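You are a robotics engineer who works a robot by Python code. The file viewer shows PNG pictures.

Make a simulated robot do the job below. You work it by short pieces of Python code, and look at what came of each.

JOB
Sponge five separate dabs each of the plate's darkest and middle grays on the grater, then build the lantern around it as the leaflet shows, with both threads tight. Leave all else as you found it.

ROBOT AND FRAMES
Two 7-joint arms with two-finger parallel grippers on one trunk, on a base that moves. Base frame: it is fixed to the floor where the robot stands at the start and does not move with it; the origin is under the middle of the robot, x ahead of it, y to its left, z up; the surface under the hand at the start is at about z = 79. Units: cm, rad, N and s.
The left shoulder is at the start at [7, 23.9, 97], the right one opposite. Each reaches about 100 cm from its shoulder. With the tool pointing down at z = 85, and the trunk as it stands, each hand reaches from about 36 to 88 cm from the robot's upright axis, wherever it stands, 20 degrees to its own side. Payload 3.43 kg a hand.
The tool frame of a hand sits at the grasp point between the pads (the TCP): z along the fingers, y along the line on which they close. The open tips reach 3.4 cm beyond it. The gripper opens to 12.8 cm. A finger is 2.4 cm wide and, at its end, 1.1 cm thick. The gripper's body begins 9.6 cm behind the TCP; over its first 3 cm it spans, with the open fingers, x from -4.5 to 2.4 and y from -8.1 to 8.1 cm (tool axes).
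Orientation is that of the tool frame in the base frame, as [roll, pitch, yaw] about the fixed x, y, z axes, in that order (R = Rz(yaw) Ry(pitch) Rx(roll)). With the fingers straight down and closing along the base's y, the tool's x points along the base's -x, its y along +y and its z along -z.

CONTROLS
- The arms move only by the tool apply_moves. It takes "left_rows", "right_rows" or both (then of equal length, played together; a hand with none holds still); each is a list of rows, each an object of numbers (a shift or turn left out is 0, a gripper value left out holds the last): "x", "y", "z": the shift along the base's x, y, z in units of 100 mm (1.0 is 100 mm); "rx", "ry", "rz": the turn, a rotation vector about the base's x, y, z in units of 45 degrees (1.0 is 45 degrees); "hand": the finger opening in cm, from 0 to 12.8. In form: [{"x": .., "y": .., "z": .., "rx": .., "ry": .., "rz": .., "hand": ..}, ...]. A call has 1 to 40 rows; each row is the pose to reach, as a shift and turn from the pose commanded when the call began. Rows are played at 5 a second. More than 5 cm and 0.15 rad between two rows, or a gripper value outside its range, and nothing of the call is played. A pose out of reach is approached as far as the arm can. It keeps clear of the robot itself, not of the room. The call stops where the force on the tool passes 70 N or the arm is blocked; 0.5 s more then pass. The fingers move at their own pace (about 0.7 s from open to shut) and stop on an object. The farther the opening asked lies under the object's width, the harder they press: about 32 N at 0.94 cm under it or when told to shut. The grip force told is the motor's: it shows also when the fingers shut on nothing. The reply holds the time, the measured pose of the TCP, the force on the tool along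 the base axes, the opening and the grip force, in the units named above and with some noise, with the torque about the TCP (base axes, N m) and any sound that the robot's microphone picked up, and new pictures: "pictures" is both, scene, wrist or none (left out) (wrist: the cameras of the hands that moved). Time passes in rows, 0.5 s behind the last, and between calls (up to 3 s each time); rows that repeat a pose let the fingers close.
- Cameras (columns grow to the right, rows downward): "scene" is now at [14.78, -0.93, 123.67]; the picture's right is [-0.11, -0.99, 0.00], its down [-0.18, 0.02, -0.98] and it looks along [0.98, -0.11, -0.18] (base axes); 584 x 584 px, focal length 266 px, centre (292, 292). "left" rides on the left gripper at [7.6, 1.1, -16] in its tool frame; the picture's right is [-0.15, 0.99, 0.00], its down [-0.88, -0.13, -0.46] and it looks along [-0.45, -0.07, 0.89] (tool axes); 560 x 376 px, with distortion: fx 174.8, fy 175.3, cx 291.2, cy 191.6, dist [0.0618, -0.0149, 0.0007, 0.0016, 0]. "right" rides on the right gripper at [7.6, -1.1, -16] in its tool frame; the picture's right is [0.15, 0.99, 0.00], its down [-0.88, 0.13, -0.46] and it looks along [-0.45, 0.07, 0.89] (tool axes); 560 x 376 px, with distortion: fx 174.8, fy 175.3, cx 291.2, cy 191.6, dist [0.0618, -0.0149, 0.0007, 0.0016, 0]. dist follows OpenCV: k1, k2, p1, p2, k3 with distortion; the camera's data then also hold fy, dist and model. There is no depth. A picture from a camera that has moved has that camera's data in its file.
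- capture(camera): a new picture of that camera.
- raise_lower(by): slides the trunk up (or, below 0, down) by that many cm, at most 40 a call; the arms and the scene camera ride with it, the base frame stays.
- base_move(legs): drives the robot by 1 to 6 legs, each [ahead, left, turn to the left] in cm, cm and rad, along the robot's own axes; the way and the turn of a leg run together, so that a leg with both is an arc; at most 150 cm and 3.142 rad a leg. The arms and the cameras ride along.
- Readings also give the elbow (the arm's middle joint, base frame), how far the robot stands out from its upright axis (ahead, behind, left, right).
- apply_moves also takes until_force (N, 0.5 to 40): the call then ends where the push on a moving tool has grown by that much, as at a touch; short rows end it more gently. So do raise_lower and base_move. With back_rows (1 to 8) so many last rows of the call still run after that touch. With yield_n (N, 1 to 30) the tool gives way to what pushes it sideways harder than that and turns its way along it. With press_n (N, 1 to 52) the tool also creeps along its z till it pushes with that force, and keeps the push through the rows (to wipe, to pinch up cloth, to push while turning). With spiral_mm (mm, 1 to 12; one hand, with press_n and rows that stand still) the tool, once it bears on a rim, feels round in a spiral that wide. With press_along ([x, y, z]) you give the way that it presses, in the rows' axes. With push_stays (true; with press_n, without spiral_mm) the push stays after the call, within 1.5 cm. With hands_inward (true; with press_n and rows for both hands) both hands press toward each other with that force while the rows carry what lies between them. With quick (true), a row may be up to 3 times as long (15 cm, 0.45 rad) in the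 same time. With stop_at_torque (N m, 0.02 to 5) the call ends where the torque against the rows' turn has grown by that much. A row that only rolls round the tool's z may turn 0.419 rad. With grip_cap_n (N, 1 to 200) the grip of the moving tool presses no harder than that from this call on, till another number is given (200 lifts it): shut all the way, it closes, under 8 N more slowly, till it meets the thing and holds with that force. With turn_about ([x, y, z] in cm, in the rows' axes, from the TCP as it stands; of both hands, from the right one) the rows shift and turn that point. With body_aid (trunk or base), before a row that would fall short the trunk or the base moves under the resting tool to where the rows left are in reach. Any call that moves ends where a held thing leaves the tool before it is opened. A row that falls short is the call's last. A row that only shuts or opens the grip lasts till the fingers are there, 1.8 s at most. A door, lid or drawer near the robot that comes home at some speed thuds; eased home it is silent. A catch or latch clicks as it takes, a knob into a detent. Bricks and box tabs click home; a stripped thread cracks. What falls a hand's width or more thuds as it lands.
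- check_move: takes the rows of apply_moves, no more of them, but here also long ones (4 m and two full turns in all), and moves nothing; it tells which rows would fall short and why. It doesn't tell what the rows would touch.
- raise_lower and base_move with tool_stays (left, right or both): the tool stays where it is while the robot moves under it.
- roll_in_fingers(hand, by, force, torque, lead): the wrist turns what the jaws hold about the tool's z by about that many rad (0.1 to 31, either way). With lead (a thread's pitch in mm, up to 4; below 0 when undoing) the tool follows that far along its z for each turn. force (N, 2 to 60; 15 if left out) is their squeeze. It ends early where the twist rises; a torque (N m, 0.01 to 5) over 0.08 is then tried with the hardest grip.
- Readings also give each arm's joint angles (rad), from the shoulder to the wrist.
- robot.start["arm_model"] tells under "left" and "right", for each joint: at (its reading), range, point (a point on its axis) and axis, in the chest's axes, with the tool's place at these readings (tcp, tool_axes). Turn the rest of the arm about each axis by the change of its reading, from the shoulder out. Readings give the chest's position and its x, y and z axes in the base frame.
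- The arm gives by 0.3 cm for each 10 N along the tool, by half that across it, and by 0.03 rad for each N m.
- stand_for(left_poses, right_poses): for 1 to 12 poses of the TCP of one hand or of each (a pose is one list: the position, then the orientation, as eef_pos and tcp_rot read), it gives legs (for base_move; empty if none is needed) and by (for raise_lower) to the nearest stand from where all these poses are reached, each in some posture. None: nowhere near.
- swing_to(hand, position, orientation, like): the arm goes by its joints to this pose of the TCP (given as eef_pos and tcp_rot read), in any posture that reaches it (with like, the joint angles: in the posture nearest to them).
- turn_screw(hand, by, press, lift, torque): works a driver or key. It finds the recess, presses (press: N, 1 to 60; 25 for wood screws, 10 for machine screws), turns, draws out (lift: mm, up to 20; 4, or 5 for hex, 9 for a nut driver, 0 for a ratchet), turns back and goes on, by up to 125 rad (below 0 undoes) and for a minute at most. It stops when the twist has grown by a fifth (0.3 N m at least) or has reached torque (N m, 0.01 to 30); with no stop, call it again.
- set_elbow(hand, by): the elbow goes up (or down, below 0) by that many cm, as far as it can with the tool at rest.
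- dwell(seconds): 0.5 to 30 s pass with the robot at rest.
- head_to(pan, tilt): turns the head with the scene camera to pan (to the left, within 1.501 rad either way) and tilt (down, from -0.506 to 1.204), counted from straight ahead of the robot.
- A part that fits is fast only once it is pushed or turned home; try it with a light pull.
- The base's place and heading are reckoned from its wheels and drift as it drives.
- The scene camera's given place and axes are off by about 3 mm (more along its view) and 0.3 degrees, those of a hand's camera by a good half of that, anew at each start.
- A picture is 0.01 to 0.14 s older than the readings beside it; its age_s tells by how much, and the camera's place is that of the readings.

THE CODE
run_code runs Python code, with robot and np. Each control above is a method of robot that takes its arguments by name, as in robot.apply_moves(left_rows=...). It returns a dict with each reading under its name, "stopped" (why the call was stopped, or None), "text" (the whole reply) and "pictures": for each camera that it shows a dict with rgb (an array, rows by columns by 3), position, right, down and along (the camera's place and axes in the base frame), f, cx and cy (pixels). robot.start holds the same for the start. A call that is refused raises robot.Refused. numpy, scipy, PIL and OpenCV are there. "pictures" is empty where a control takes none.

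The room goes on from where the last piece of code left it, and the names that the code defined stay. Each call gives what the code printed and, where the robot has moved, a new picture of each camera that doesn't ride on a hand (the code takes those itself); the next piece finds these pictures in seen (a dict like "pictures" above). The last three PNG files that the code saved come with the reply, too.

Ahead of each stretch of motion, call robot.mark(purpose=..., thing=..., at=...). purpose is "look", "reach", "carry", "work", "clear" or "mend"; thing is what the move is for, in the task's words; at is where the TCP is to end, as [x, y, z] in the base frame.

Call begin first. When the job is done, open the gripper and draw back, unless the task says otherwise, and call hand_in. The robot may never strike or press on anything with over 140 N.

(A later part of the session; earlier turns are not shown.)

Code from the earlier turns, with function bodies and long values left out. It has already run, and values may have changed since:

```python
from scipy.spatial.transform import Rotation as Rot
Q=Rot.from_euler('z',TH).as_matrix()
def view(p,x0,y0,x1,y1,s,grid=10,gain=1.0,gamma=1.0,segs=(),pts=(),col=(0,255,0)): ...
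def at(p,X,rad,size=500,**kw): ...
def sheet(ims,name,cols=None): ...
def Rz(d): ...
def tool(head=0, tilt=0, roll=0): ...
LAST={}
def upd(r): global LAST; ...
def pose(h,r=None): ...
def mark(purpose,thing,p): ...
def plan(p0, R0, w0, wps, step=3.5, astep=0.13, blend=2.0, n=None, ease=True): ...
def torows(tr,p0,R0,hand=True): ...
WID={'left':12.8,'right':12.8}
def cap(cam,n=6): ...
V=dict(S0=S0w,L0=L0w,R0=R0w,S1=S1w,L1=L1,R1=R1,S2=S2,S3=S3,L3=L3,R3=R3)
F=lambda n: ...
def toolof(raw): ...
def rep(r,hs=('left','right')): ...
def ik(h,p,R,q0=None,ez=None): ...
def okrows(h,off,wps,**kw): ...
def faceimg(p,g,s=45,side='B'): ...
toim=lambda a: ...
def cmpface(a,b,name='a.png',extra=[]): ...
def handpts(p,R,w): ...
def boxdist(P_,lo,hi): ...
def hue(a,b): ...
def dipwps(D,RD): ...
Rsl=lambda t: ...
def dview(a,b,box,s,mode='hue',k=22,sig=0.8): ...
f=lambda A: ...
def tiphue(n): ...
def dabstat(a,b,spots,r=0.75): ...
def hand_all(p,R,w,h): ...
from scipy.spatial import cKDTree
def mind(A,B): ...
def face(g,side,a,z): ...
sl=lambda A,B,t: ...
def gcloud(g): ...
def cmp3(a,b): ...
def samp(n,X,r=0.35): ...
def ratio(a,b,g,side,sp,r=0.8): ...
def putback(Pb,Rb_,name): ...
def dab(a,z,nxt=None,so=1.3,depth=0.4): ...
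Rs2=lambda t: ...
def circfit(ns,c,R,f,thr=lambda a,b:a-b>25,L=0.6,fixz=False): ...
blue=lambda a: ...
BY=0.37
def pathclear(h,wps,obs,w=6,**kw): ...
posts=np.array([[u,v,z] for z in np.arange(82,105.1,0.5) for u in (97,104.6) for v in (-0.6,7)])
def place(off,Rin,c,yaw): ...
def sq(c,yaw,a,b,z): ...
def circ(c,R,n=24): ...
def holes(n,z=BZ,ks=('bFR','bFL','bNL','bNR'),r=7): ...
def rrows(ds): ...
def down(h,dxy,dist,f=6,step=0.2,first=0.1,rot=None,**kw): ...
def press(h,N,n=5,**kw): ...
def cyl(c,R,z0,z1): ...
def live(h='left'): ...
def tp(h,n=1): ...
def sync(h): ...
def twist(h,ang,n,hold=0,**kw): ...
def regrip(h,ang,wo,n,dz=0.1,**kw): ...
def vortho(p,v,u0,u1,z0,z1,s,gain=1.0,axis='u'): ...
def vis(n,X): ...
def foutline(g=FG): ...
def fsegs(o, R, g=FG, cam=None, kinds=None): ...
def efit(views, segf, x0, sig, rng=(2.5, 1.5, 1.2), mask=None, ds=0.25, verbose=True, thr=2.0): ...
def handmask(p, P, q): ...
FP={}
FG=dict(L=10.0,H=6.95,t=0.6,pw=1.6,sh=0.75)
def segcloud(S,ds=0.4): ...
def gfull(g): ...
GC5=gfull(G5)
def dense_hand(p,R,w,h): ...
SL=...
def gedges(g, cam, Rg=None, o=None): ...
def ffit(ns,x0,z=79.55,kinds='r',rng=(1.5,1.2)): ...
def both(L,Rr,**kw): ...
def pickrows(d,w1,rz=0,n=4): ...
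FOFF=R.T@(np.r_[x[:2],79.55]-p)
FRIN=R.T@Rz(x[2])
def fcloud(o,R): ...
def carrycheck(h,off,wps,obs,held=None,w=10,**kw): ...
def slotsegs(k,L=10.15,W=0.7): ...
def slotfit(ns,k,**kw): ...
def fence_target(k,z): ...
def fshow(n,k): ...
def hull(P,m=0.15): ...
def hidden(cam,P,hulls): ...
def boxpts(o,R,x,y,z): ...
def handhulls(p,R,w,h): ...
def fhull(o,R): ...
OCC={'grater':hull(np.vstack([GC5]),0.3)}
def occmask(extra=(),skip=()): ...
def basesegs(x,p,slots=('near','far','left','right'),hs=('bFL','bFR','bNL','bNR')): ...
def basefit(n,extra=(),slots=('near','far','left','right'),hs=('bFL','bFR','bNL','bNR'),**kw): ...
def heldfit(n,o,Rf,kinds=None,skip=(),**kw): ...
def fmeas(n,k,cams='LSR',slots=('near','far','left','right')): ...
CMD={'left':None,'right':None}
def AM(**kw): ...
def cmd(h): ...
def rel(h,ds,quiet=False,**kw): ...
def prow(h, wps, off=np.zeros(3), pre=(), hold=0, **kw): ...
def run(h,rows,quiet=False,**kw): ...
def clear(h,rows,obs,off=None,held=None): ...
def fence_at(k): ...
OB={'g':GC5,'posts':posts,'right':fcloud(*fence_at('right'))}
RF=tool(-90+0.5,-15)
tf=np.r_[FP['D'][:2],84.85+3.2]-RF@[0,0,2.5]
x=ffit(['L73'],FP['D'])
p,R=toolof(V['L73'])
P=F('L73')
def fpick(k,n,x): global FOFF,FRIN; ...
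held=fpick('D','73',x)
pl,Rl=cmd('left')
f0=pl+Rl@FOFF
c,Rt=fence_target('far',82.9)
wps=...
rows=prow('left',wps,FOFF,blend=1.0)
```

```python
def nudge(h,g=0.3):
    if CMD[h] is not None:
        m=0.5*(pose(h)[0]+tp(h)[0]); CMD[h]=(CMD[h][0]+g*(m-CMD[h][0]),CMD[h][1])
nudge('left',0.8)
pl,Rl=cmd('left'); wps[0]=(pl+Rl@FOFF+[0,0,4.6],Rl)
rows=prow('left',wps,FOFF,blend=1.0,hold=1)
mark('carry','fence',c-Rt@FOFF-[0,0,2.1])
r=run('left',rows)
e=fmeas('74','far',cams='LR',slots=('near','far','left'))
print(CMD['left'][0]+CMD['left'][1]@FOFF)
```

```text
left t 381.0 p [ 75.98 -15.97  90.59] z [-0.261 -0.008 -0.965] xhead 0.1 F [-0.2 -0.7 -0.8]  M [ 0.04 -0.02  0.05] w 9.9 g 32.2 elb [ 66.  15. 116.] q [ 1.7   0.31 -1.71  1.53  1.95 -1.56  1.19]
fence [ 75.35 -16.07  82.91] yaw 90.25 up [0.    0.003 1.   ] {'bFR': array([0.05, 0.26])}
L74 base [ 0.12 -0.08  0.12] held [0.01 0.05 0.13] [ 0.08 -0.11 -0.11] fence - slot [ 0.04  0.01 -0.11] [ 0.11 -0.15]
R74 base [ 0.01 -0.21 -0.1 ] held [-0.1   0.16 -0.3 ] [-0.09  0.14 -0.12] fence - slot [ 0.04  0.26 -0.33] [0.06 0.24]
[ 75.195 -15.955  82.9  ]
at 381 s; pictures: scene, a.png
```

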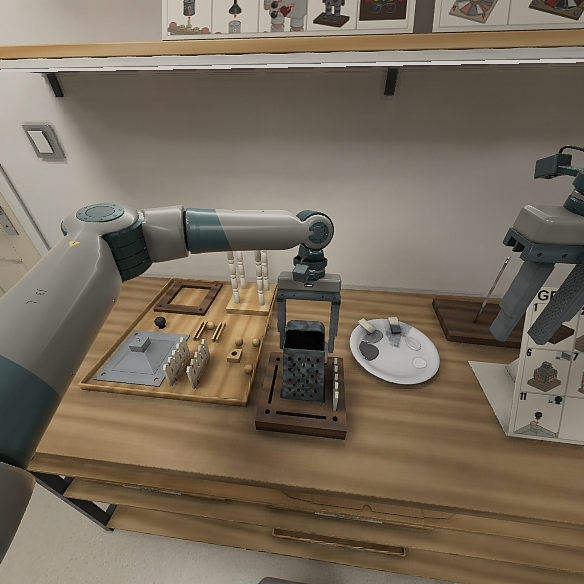

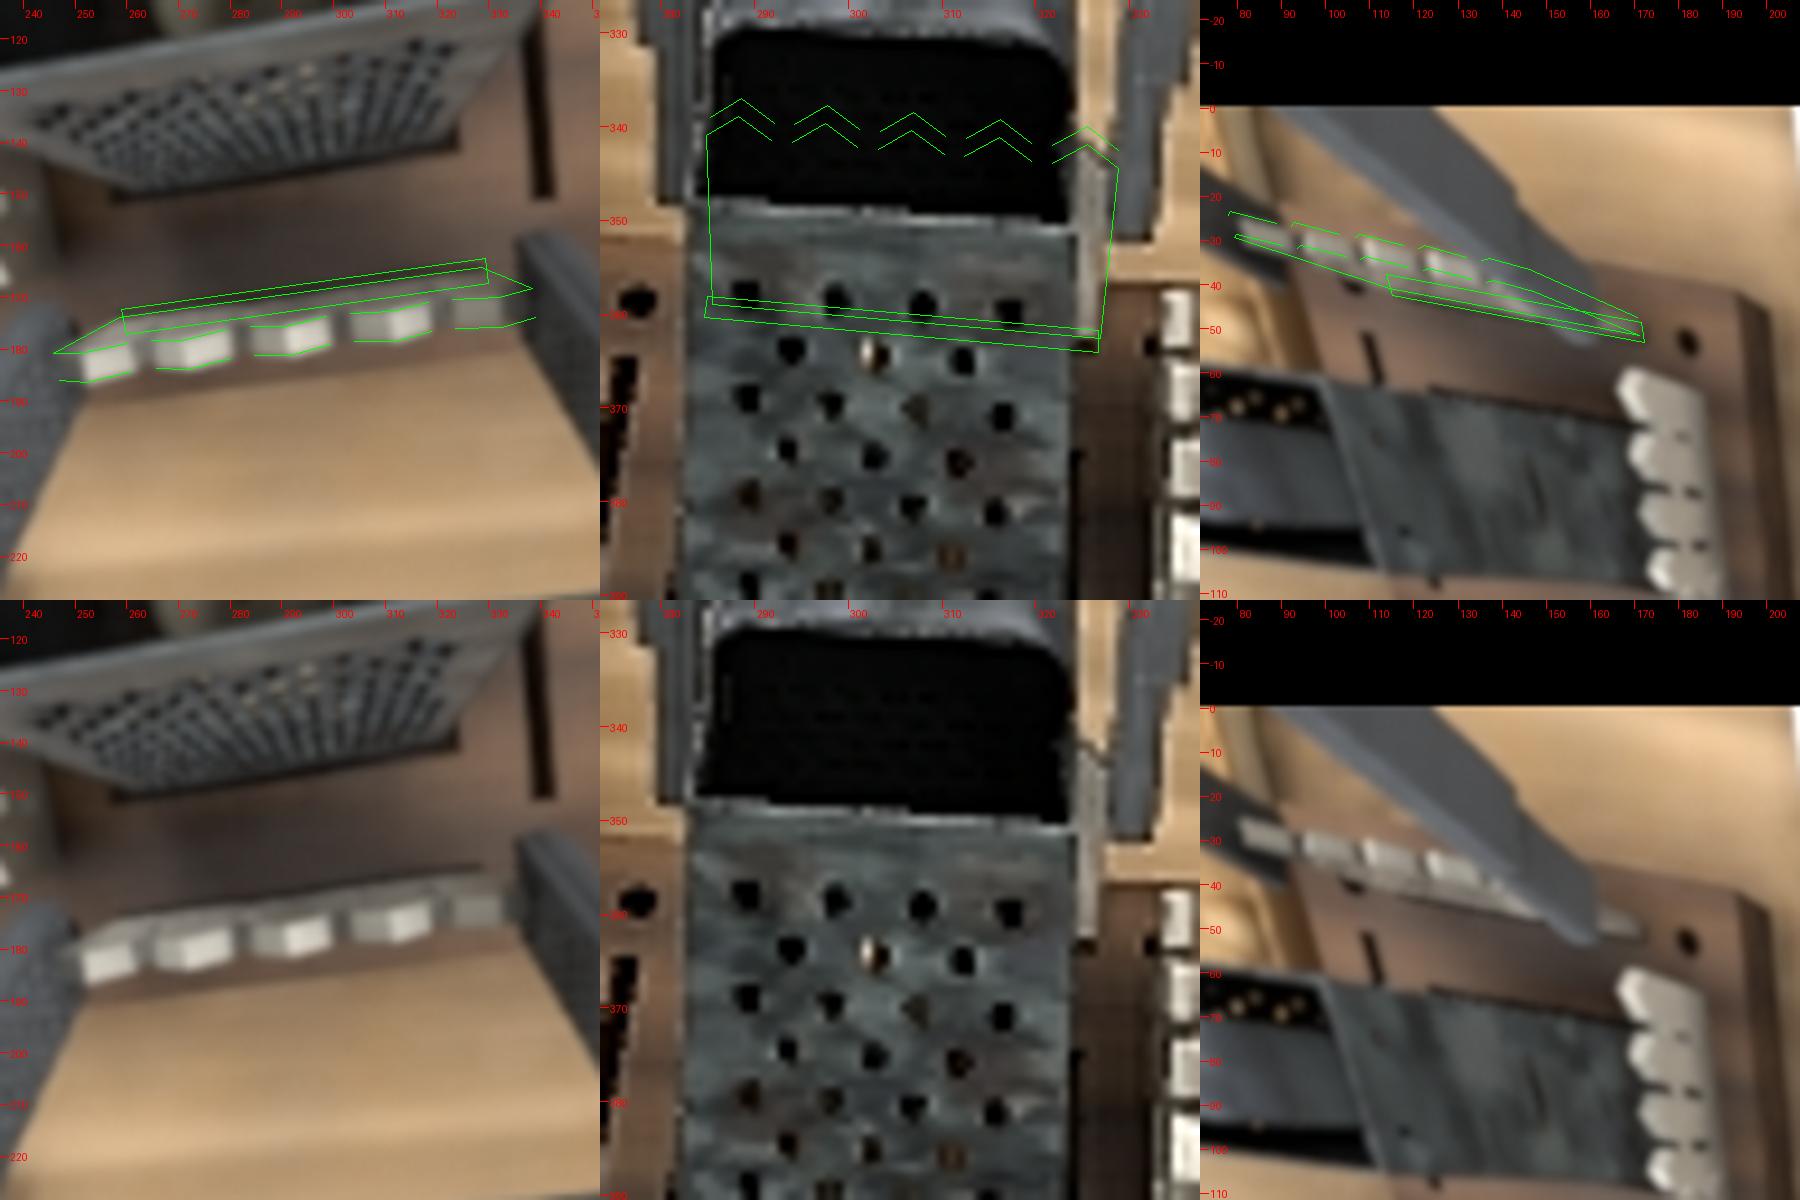

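```python
def insert(h,dxy,dist,f=5,step=0.22,rot=None,**kw):
    ex={'rot':rot} if rot is not None else {}
    ds=[(dxy[0],dxy[1],-z,ex) for z in np.r_[0.03,0.12,np.arange(0.3,dist,step),dist]]
    return rel(h,ds,until_force=f,**kw)
r=insert('left',(-0.08,-0.02),2.7,f=7)
p,R=tp('left'); print(p+R@FOFF)
```

```text
left t 384.4 p [ 75.86 -16.    88.51] z [-0.261 -0.005 -0.965] xhead 0.2 F [ 0.5 -0.3  0.9]  M [-0.03 -0.01  0.04] w 9.9 g 31.9 elb [ 67.  14. 115.] q [ 1.7   0.31 -1.74  1.54  1.94 -1.53  1.19]
  >> ["stopped in row 14 (left hand): the force on the tool changed by as much as was asked; the commanded pose now lies on the row's line, as far along as the tool got"]
[ 75.072 -15.82   80.841]
at 384 s; pictures: scene
```

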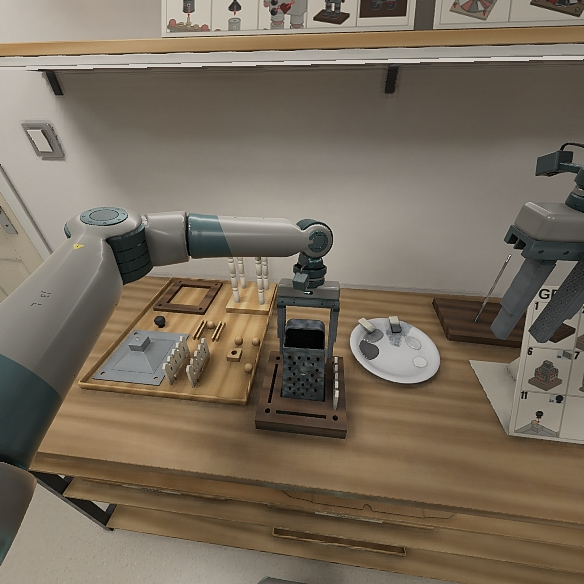

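```python
def seated(k):
    p,R=tp('left'); m=0.5*(p+pose('left')[0]); t=np.r_[SL[k][0][:2],0]-R@FOFF
    CMD['left']=(np.r_[0.5*(m[:2]+t[:2]),m[2]],R); OCC[k]=fhull(*fence_at(k)); OB[k]=fcloud(*fence_at(k)); return CMD['left']
pl,Rl=seated('far')
RF=tool(-90+0.45,8); tf=np.r_[FP['A'][:2],84.85+3.2]-RF@[0,0,2.5]
pre=[(0,0,0,{'hand':10.7}),(0,0,0.05,{'hand':10.7})]
wps=[(pl+[0.6,0,4.5],Rl,10.7),([79,-7,94],tool(-20,-10),11),([75,4,94],tool(-70,4),11.4),(tf+[0,0,2],RF,11.4),(tf,RF,11.4)]
rows=prow('left',wps,pre=pre,blend=1.3,hold=1); cl=clear('left',rows,OB); print(len(rows),cl)
assert cl['g'][0]>1.2 and cl['posts'][0]>2
mark('reach','fence',tf-[0,0,3.2])
r=run('left',rows); nudge('left')
V['L75']=cap('left',6); V['S75']=cap('scene',4); V['R75']=cap('right',4)
x=ffit(['L75'],FP['A']); p,R=toolof(V['L75']); print(p,CMD['left'][0],holes('L75',ks=('rNR','rFR','fNR','rFL','rNL')))
P=F('L75'); sheet([at(P,np.r_[FP['A'][:2],85],7.5,600,segs=fsegs(np.r_[x[:2],79.55],Rz(x[2]),FG,P['position'])),at(F('S75'),[68.4,-16,86],14,600,gain=1.3),at(F('R75'),[70,-16,85],11,600,segs=fsegs(*fence_at('far'),FG,F('R75')['position']))],'a.png')
```

```text
20 {'g': [2.6, 1], 'posts': [9.3, 7], 'right': [0.5, 1], 'A': [1.5, 19], 'B': [4.4, 19], 'far': [0.4, 2]}
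left t 389.6 p [71.88  9.92 90.59] z [-0.002 -0.136 -0.991] xhead -89.4 F [ 0.5 -0.1 -0.5]  M [-0.02  0.    0.  ] w 11.35 g 0.0 elb [ 50.  40. 113.] q [ 1.67  1.02 -1.61  2.    1.71 -1.48 -0.58]
fit [71.741  9.632  0.372] res 0.12 [79]
[71.777  9.973 90.548] [71.79   9.883 90.539] {'rNR': array([-0.14, -0.02]), 'rFR': array([ 0.06, -0.01]), 'fNR': array([-0.17, -0.04])}
at 390 s; pictures: scene, a.png
```

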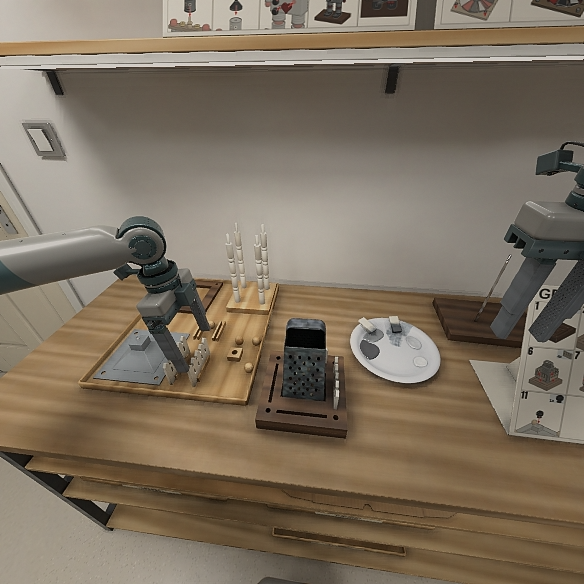

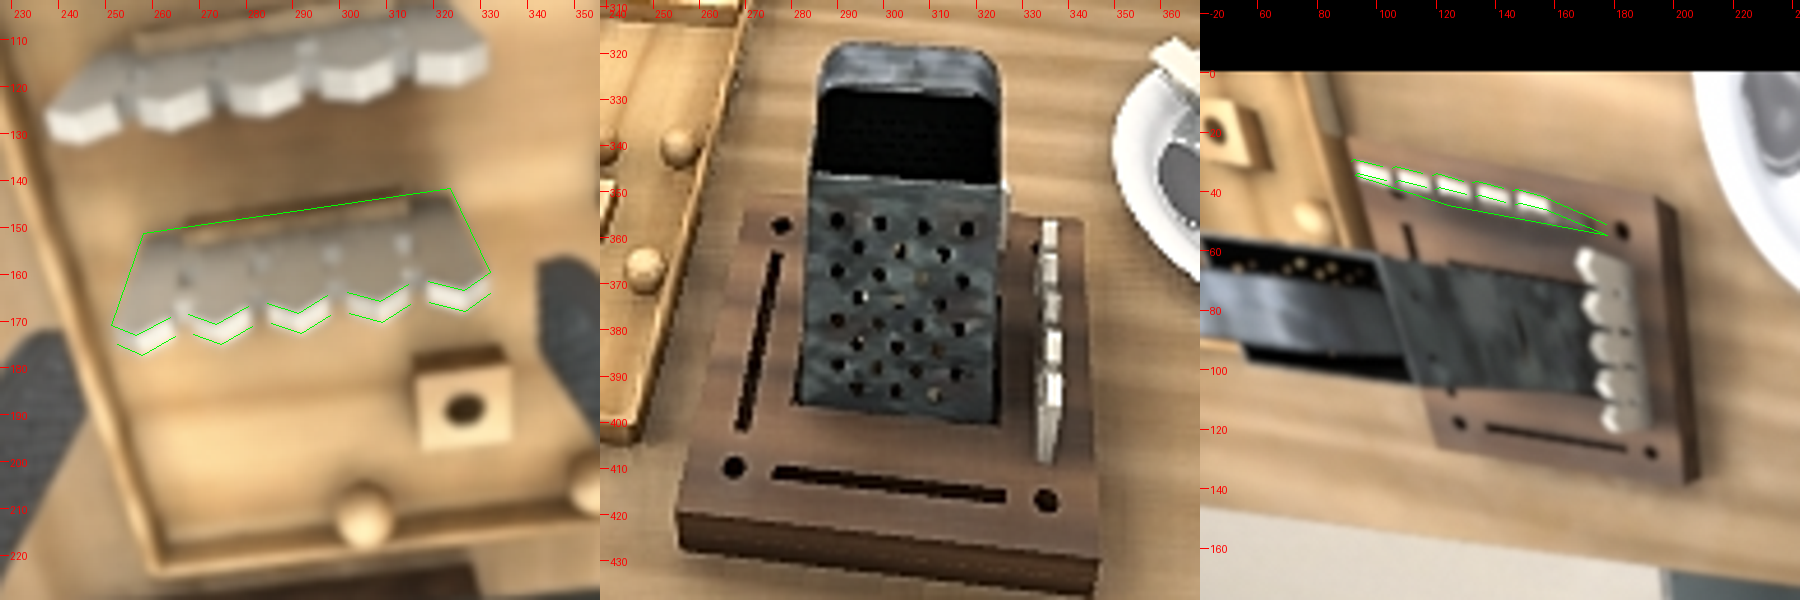

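```python
OB.pop('A')
held=fpick('A','75',x); nudge('left')
pl,Rl=cmd('left'); f0=pl+Rl@FOFF
c,Rt=fence_target('near',82.9)
wps=[(f0+[0,0,4.6],Rl),([68,3,84.8],sl(Rl,Rt,0.25)),([61.5,-7,85.2],sl(Rl,Rt,0.8)),(c+[-0.8,1.5,2.7],Rt),(c+[0,0,2.2],Rt),(c,Rt)]
rows=prow('left',wps,FOFF,blend=1.0,hold=1); cl=clear('left',rows,OB,held=held); print(len(rows),cl)
assert cl['g'][0]>1.5 and cl['g'][2]>1.5 and cl['B'][2]>1.2
mark('carry','fence',c-Rt@FOFF-[0,0,2.1])
r=run('left',rows)
e=fmeas('76','near',slots=('near','left'))
print(CMD['left'][0]+CMD['left'][1]@FOFF)
```

```text
[-0.024 -0.012 -3.218]
left t 392.0 p [71.78  9.9  87.11] z [-0.005 -0.136 -0.991] xhead -89.4 F [0.2 1.6 0.1] Fm [ 0.09  0.54 -0.12] M [ 0.08 -0.03 -0.01] w 9.89 g 32.1 elb [ 51.  39. 112.] q [ 1.62  1.02 -1.63  2.01  1.66 -1.43 -0.58]
fit [71.583  9.587 -0.674] res 0.14 [31]
[71.903  9.723 87.322] [71.766  9.87  87.321] [ 0.919 -0.134  7.72 ] [[-0.021, 0.991, -0.135], [1.0, 0.021, -0.007], [-0.004, -0.135, -0.991]]
18 {'g': [2.3, 16, 3.4, 16], 'posts': [17.1, 1, 20.7, 1], 'right': [0.8, 16, 2.2, 16], 'B': [4.2, 1, 4.8, 1], 'far': [11.8, 16, 13.1, 16]}
left t 395.9 p [ 61.4  -15.91  91.04] z [ 0.14  -0.011 -0.99 ] xhead 1.5 F [-0.5  2.6  9.8]  M [-0.03 -0.01  0.02] w 9.89 g 31.8 elb [ 66.  17. 118.] q [ 1.75  0.38 -1.66  2.29  1.55 -1.48  1.94]
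fence [ 61.41 -16.26  83.31] yaw 90.04 up [-0.001  0.007  1.   ] {'bFL': array([ 0.49, -0.47]), 'bNL': array([-0.01, -0.17]), 'bNR': array([-0.01, -0.26])}
L76 base [ 0.03 -0.18  0.05] held [-0.06  0.01  1.73] [-0.05  0.03  1.57] fence - slot [-0.27 -0.02  1.35] [-0.26 -0.01]
S76 base [-0.01  0.03 -0.01] held [-0.05  0.2   0.41] [-0.08 -0.    0.25] fence - slot [-0.22 -0.06  0.09] [-0.24 -0.26]
R76 base [ 0.17 -0.16  0.08] held [ 0.13 -0.28 -0.29] [ 0.11 -0.1  -0.41] fence - slot [-0.23 -0.34 -0.69] [-0.25 -0.16]
[ 61.596 -16.043  82.9  ]
at 396 s; pictures: scene, a.png
```

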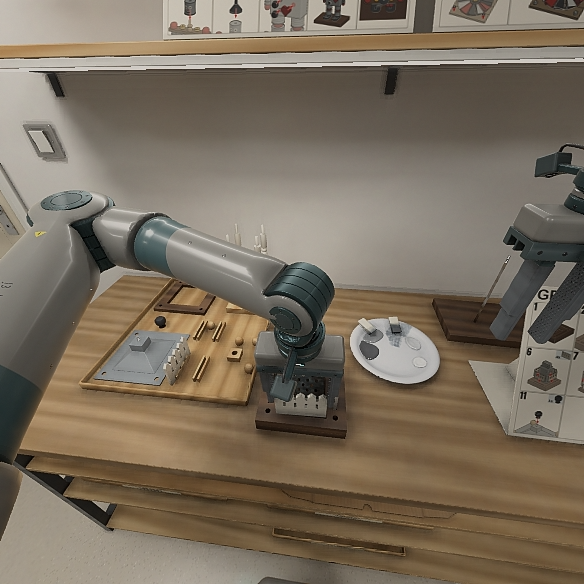

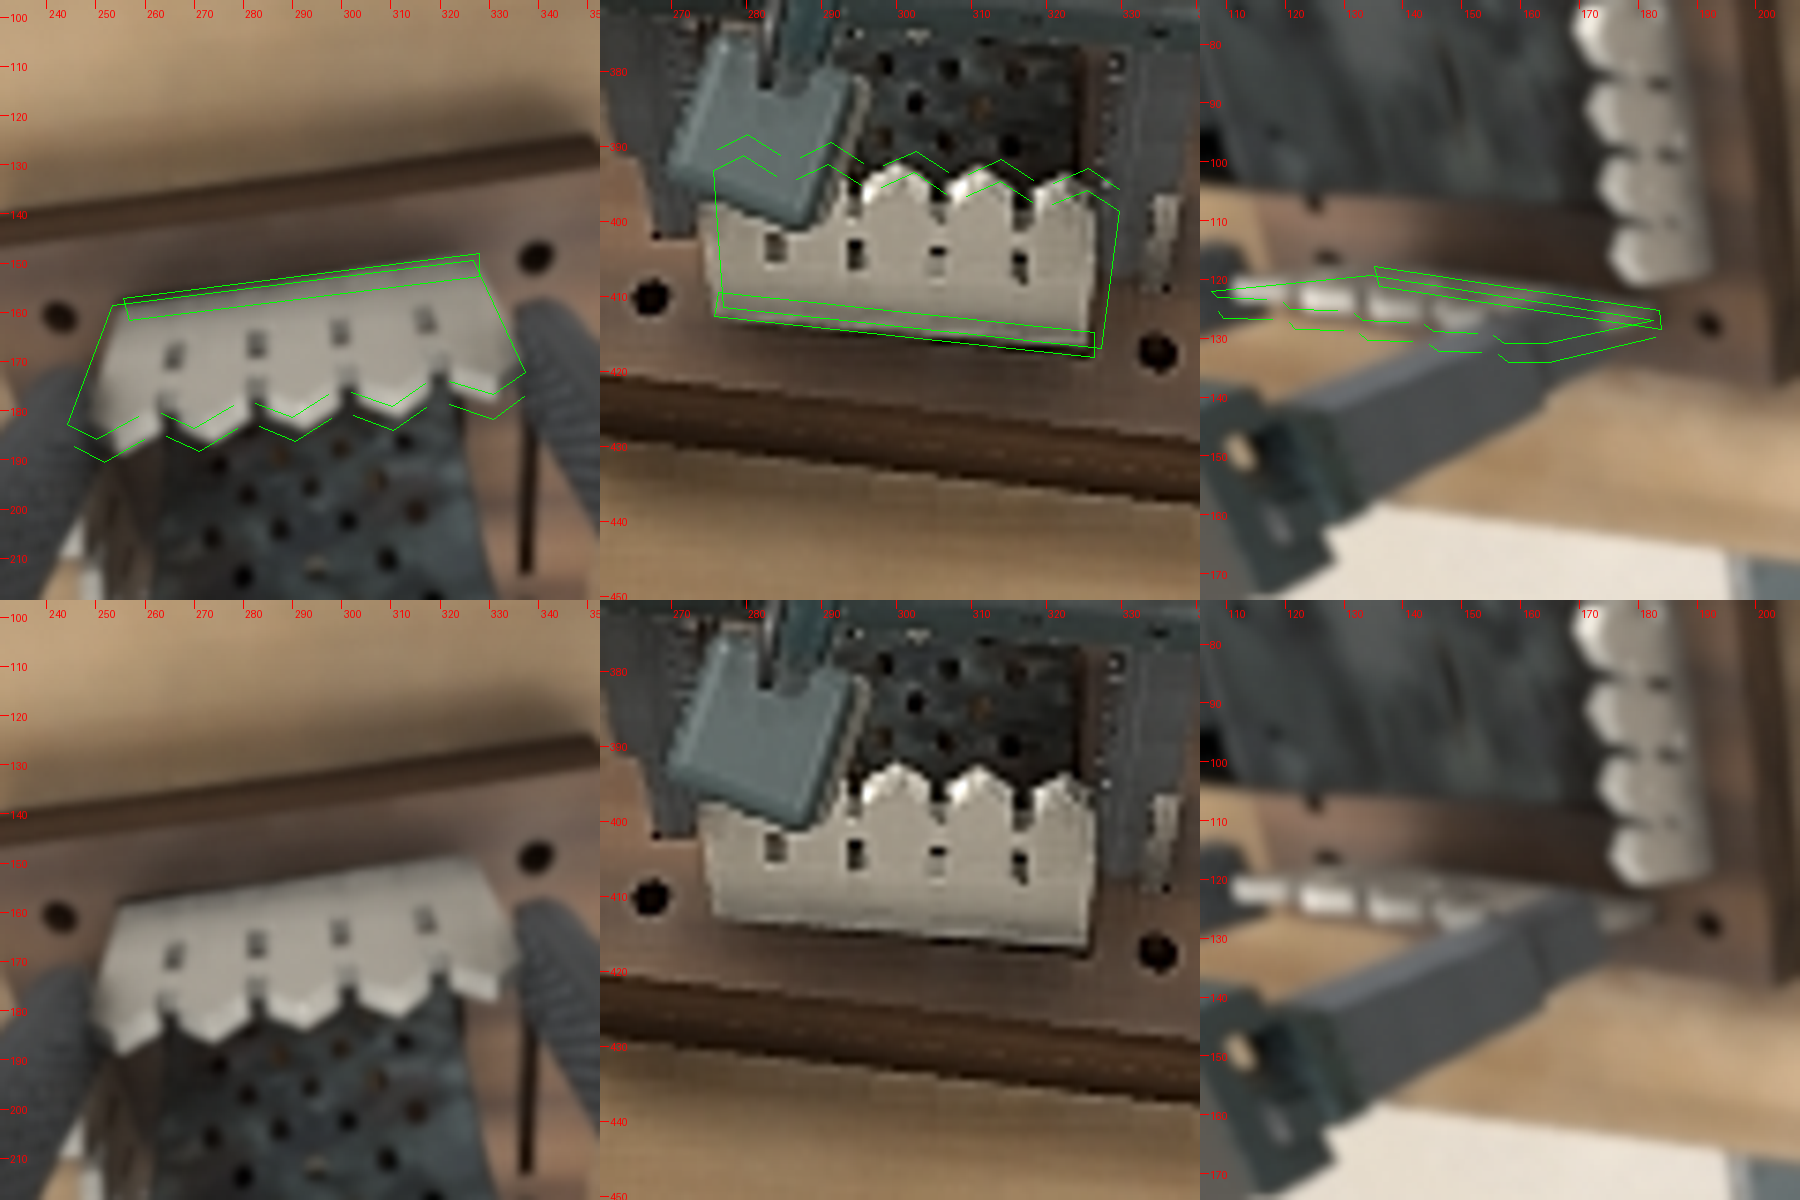

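```python
P=F('L75b'); p,R=toolof(V['L75b'])
a=at(P,np.r_[FP['A'][:2],85],7.5,800,segs=fsegs(np.r_[FP['A'][:2],79.55],Rz(FP['A'][2]),FG,P['position']))
b_=at(P,np.r_[FP['A'][:2],85],7.5,800)
sheet([a,b_],'b.png')
p,R=toolof(V['L76']); o=p+R@FOFF; Rf=R@FRIN
def f6(x,o,Rf): return o+x[:3],Rot.from_rotvec(np.radians(x[3:6])).as_matrix()@Rf
def fit6(ns,o,Rf,x0,offs=None,rng=(2.5,1.5,1.0),sig=(.3,.3,.3,2,3,2)):
    offs=offs or {}
    def sf(x,p):
        oo,RR=f6(x,o,Rf); return fsegs(oo+offs.get(p['cam'],0),RR,FG,p['position'])
    return efit([F(n) for n in ns],sf,x0,sig,rng=rng,ds=0.2,mask=occmask())
offs={'left':np.array([0.03,-0.18,0]),'scene':np.array([-0.01,0.03,0]),'right':np.array([0.1,-0.16,0])}
o0=np.array([61.55,-15.95,82.6]); R0=Rz(91.5)
x=fit6(['L76','S76','R76'],o0,R0,[0,0,0,0,0,0],offs)
o1,R1=f6(x,o0,R0); print(o1,R1.round(3))
sheet([at(F(c+'76'),SL['near'][0]+[0,0,84.5],7.5,600,segs=fsegs(o1+offs[V[c+'76']['cam']],R1,FG,F(c+'76')['position'])) for c in 'LSR'],'a.png')
```

```text
fit [ 0.091 -0.027  0.006 -1.349 -0.747 -0.215] res 0.20 [172, 71, 55]
[ 61.641 -15.977  82.606] [[-0.022 -1.    -0.013]
 [ 0.999 -0.023  0.024]
 [-0.024 -0.012  1.   ]]
at 396 s; pictures: b.png, a.png
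```

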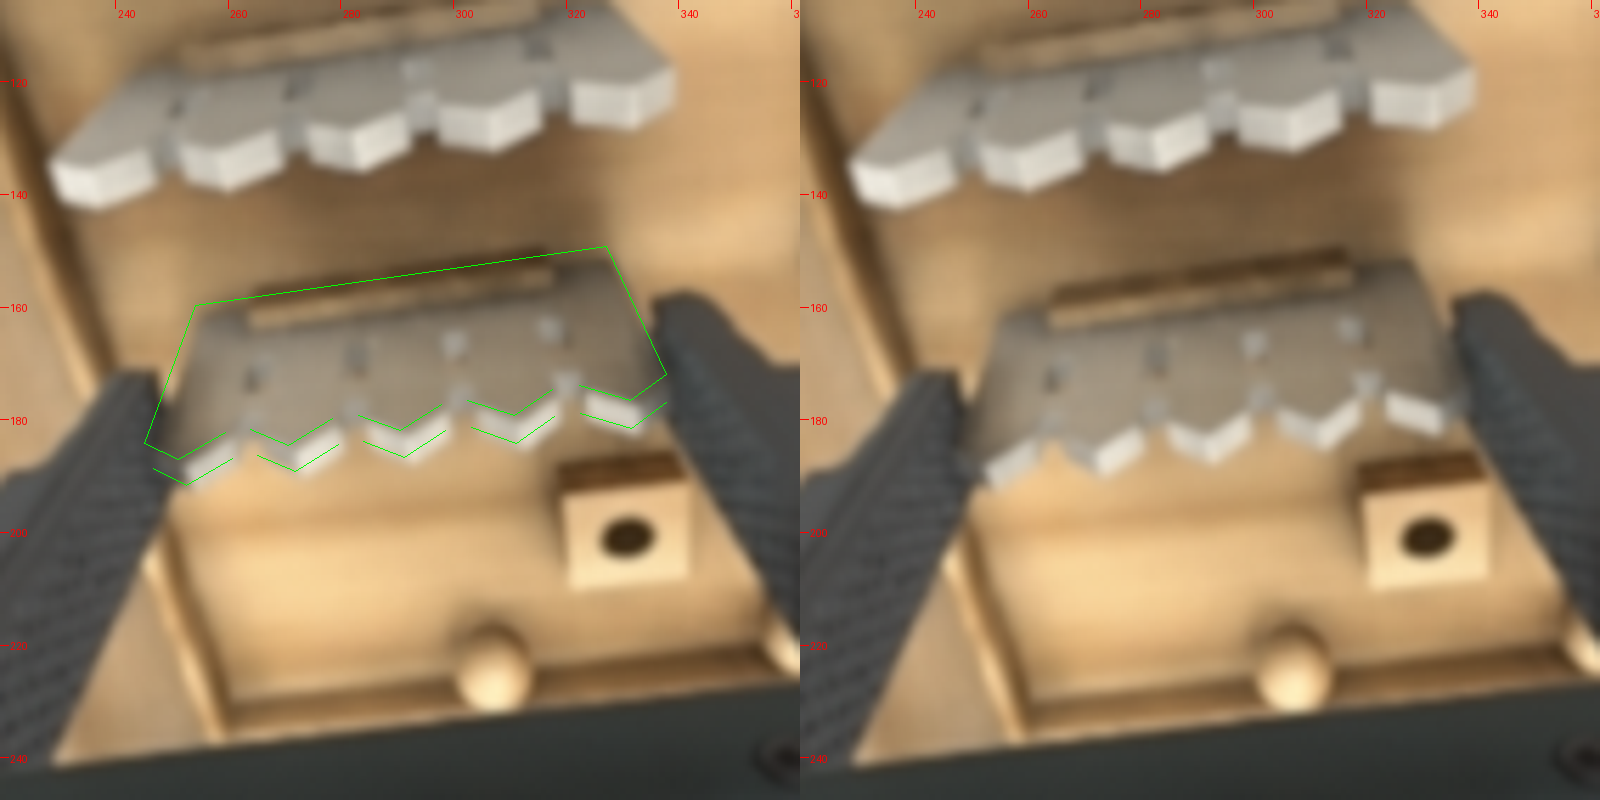

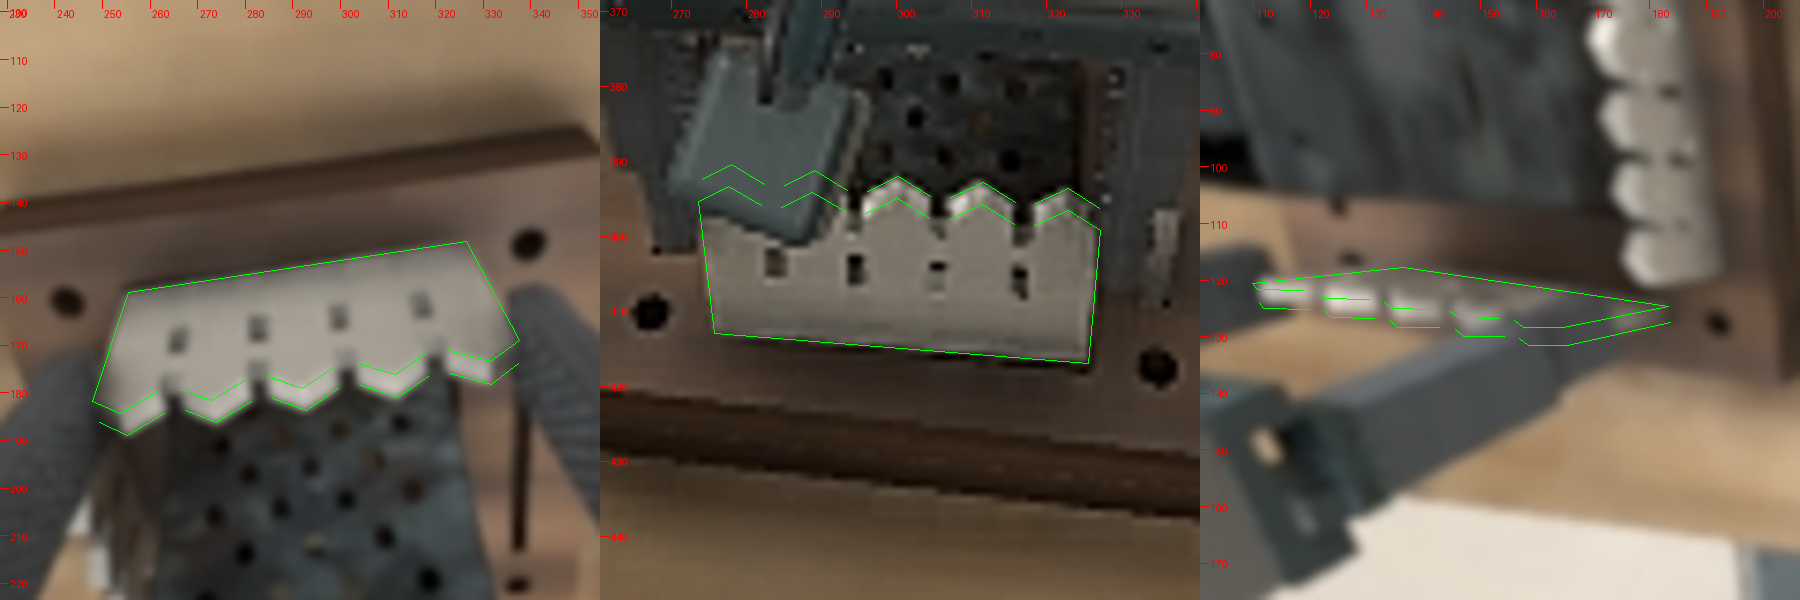

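```python
def about(h,o,rv,d):
    # TCP shift for a turn rv (deg) about point o plus a shift d
    p,R=tp(h); M=Rot.from_rotvec(np.radians(rv)).as_matrix(); return o+M@(p-o)-p+np.array(d)
mark('mend','fence',[61.3,-16.0,91.3])
rv=[0.9,0.5,-1.0]; d=about('left',o1,rv,[-0.02,-0.05,0.66]); print(d)
r=rel('left',[(0,0,0.55),(*d,{'rot':rv}),(*d,{'rot':rv})])
def fmeas6(n,k,o0,R0,slots=('near','left'),cams='LSR'):
    offs={}
    for cam,c in zip('LSR',('left','scene','right')):
        V[cam+n]=cap(c,6); offs[c]=np.r_[basefit(cam+n,[fhull(o0,R0)],slots=slots,verbose=False)[:2],0]
    print({k_:v.round(2).tolist() for k_,v in offs.items()})
    x=fit6([c+n for c in cams],o0,R0,[0]*6,offs,rng=(1.8,1.3,1.0)); o1,R1=f6(x,o0,R0)
    yaw=BY+(0 if k in('left','right') else 90)
    print('off',(o1-SL[k][0]).round(2),'rot err',np.degrees(Rot.from_matrix(R1@Rz(yaw).T).as_rotvec()).round(2))
    sheet([at(F(c+n),SL[k][0]+[0,0,84.5],7.5,600,segs=(fsegs(o1+offs[V[c+n]['cam']],R1,FG,F(c+n)['position'])+[np.array(slotsegs(k,10.08,.6)[0])+offs[V[c+n]['cam']]]) if s else []) for s in (1,0) for c in 'LSR'],'a.png',3)
    return o1,R1
o2,R2=fmeas6('77','near',np.r_[SL['near'][0][:2],82.9],Rz(90.4))
```

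```text
[ 0.052 -0.177  0.661]
left t 397.4 p [ 61.4  -15.96  91.32] z [ 0.121  0.006 -0.993] xhead 0.2 F [ 0.5 -0.3 -0.4]  M [-0.01 -0.01 -0.02] w 9.89 g 32.2 elb [ 65.  17. 118.] q [ 1.76  0.37 -1.65  2.27  1.58 -1.49  1.9 ]
{'left': [-0.0, -0.04, 0.0], 'scene': [-0.03, 0.05, 0.0], 'right': [-0.09, -0.07, 0.0]}
fit [ 0.154  0.071 -0.186 -0.092  0.495  0.052] res 0.17 [171, 67, 79]
off [ 0.15  0.07 82.71] rot err [-0.09  0.5   0.08]
at 397 s; pictures: scene, a.png
```

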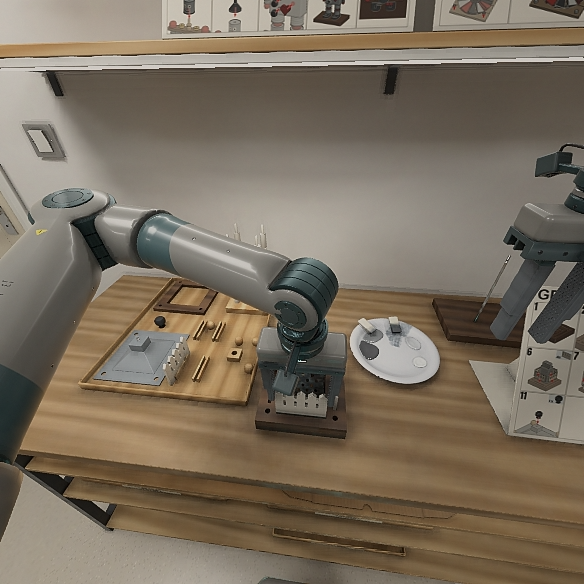

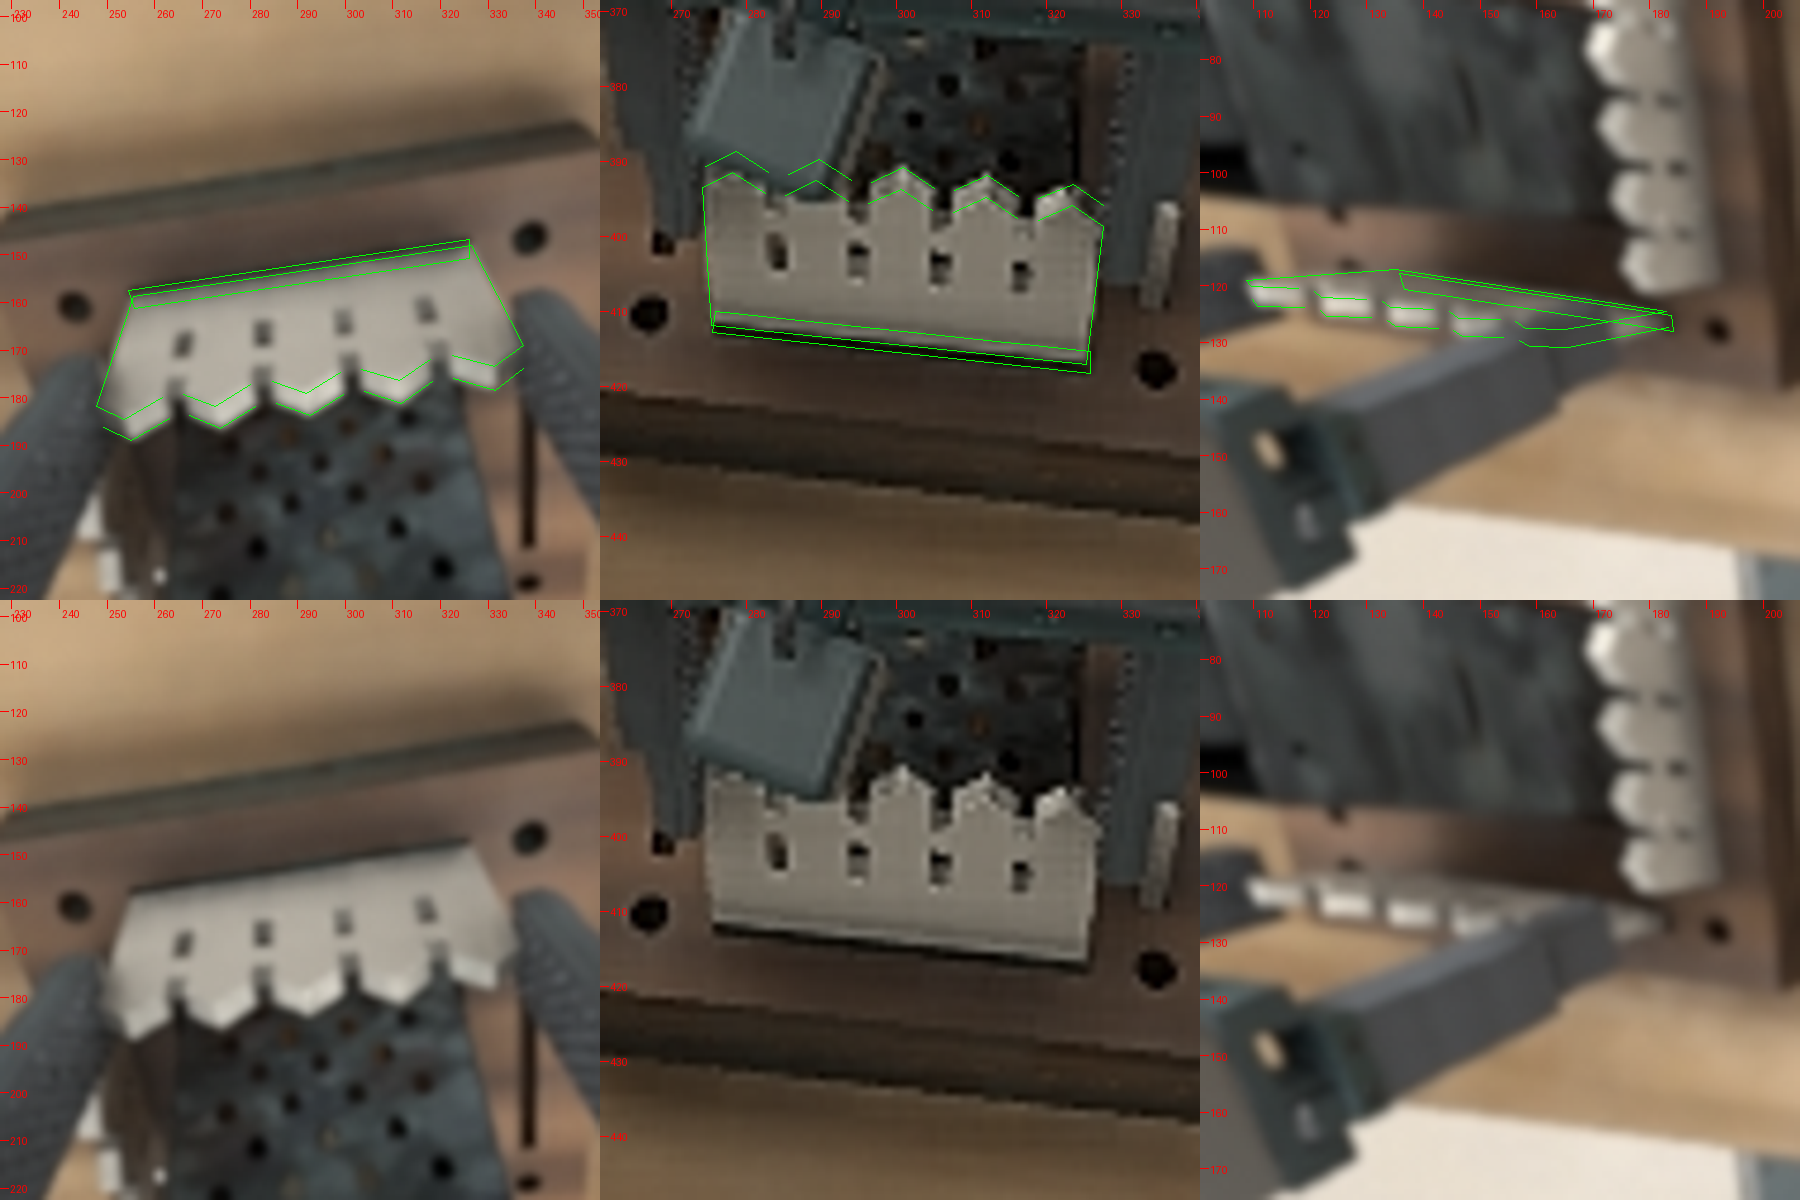

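```python
p,R=toolof(V['L77']); FOFF=R.T@(o2+[0,-0.04,0]-p); print(FOFF)
mark('carry','fence',p+[-0.13,-0.05,-2])
r=insert('left',(-0.13,-0.05),2.55,f=7)
p,R=tp('left'); print(p+R@FOFF)
```

```text
[ 0.783 -0.026  8.444]
left t 400.7 p [ 61.2  -15.92  89.25] z [ 0.13   0.007 -0.992] xhead 0.3 F [-0.2 -0.2 -1.2]  M [-0.   -0.05 -0.03] w 9.89 g 32.0 elb [ 66.  17. 118.] q [ 1.74  0.36 -1.69  2.28  1.52 -1.48  1.93]
  >> ["stopped in row 14 (left hand): the force on the tool changed by as much as was asked; the commanded pose now lies on the row's line, as far along as the tool got"]
[ 61.564 -15.972  80.724]
at 401 s; pictures: scene
```

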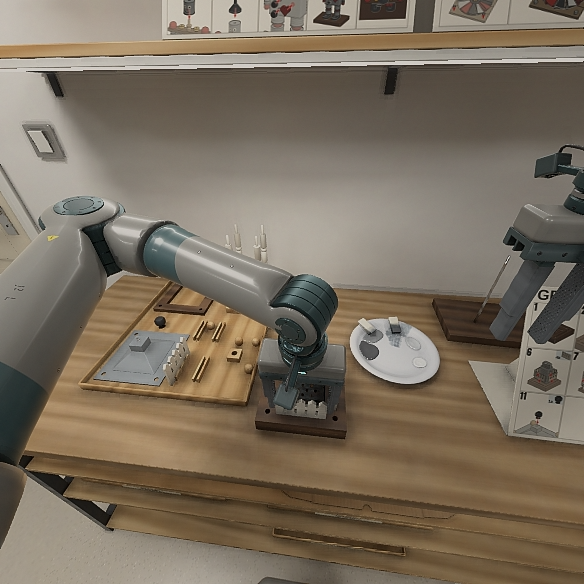

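```python
pl,Rl=seated('near')
RF=tool(-90+0.45,15); tf=np.r_[FP['B'][:2],84.85+3.2]-RF@[0,0,2.5]
pre=[(0,0,0,{'hand':10.7}),(0,0,0.05,{'hand':10.7})]
wps=[(pl+[-0.5,0,4.0],Rl,10.7),([60.5,-7,94],tool(-15,8),11),([67,8,94],tool(-70,13),11.4),(tf+[0,0,2],RF,11.4),(tf,RF,11.4)]
rows=prow('left',wps,pre=pre,blend=1.3,hold=1); cl=clear('left',rows,OB); print(len(rows),cl)
assert cl['g'][0]>1.2
mark('reach','fence',tf-[0,0,3.2])
r=run('left',rows); nudge('left')
V['L78']=cap('left',6); V['S78']=cap('scene',4)
x=ffit(['L78'],FP['B']); p,R=toolof(V['L78']); print(p,CMD['left'][0],holes('L78',ks=('rNR','rFR','fNR','rFL','rNL')))
P=F('L78'); sheet([at(P,np.r_[FP['B'][:2],85],7.5,700,segs=fsegs(np.r_[x[:2],79.55],Rz(x[2]),FG,P['position'])),at(F('S78'),[68.4,-16,86],14,700,gain=1.3)],'a.png')
view(P,0,0,560,260,2.5,grid=20).save('b.png')
```

```text
20 {'g': [2.7, 1], 'posts': [18.5, 18], 'right': [0.6, 1], 'B': [1.5, 18], 'far': [12.1, 1], 'near': [0.4, 2]}
left t 405.8 p [71.72 15.48 90.37] z [ 0.    -0.258 -0.966] xhead -89.4 F [ 0.  -0.7 -0.7]  M [ 0.07 -0.02  0.01] w 11.44 g 0.0 elb [ 45.  42. 112.] q [ 1.6   1.17 -1.55  1.93  1.78 -1.43 -0.8 ]
fit [71.849 15.04   0.584] res 0.22 [73]
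[71.888 15.443 90.57 ] [71.735 15.577 90.466] {'rNR': array([ 0.02, -0.17]), 'rFR': array([ 0.22, -0.19]), 'fNR': array([ 0.06, -0.11])}
at 406 s; pictures: scene, a.png, b.png
```

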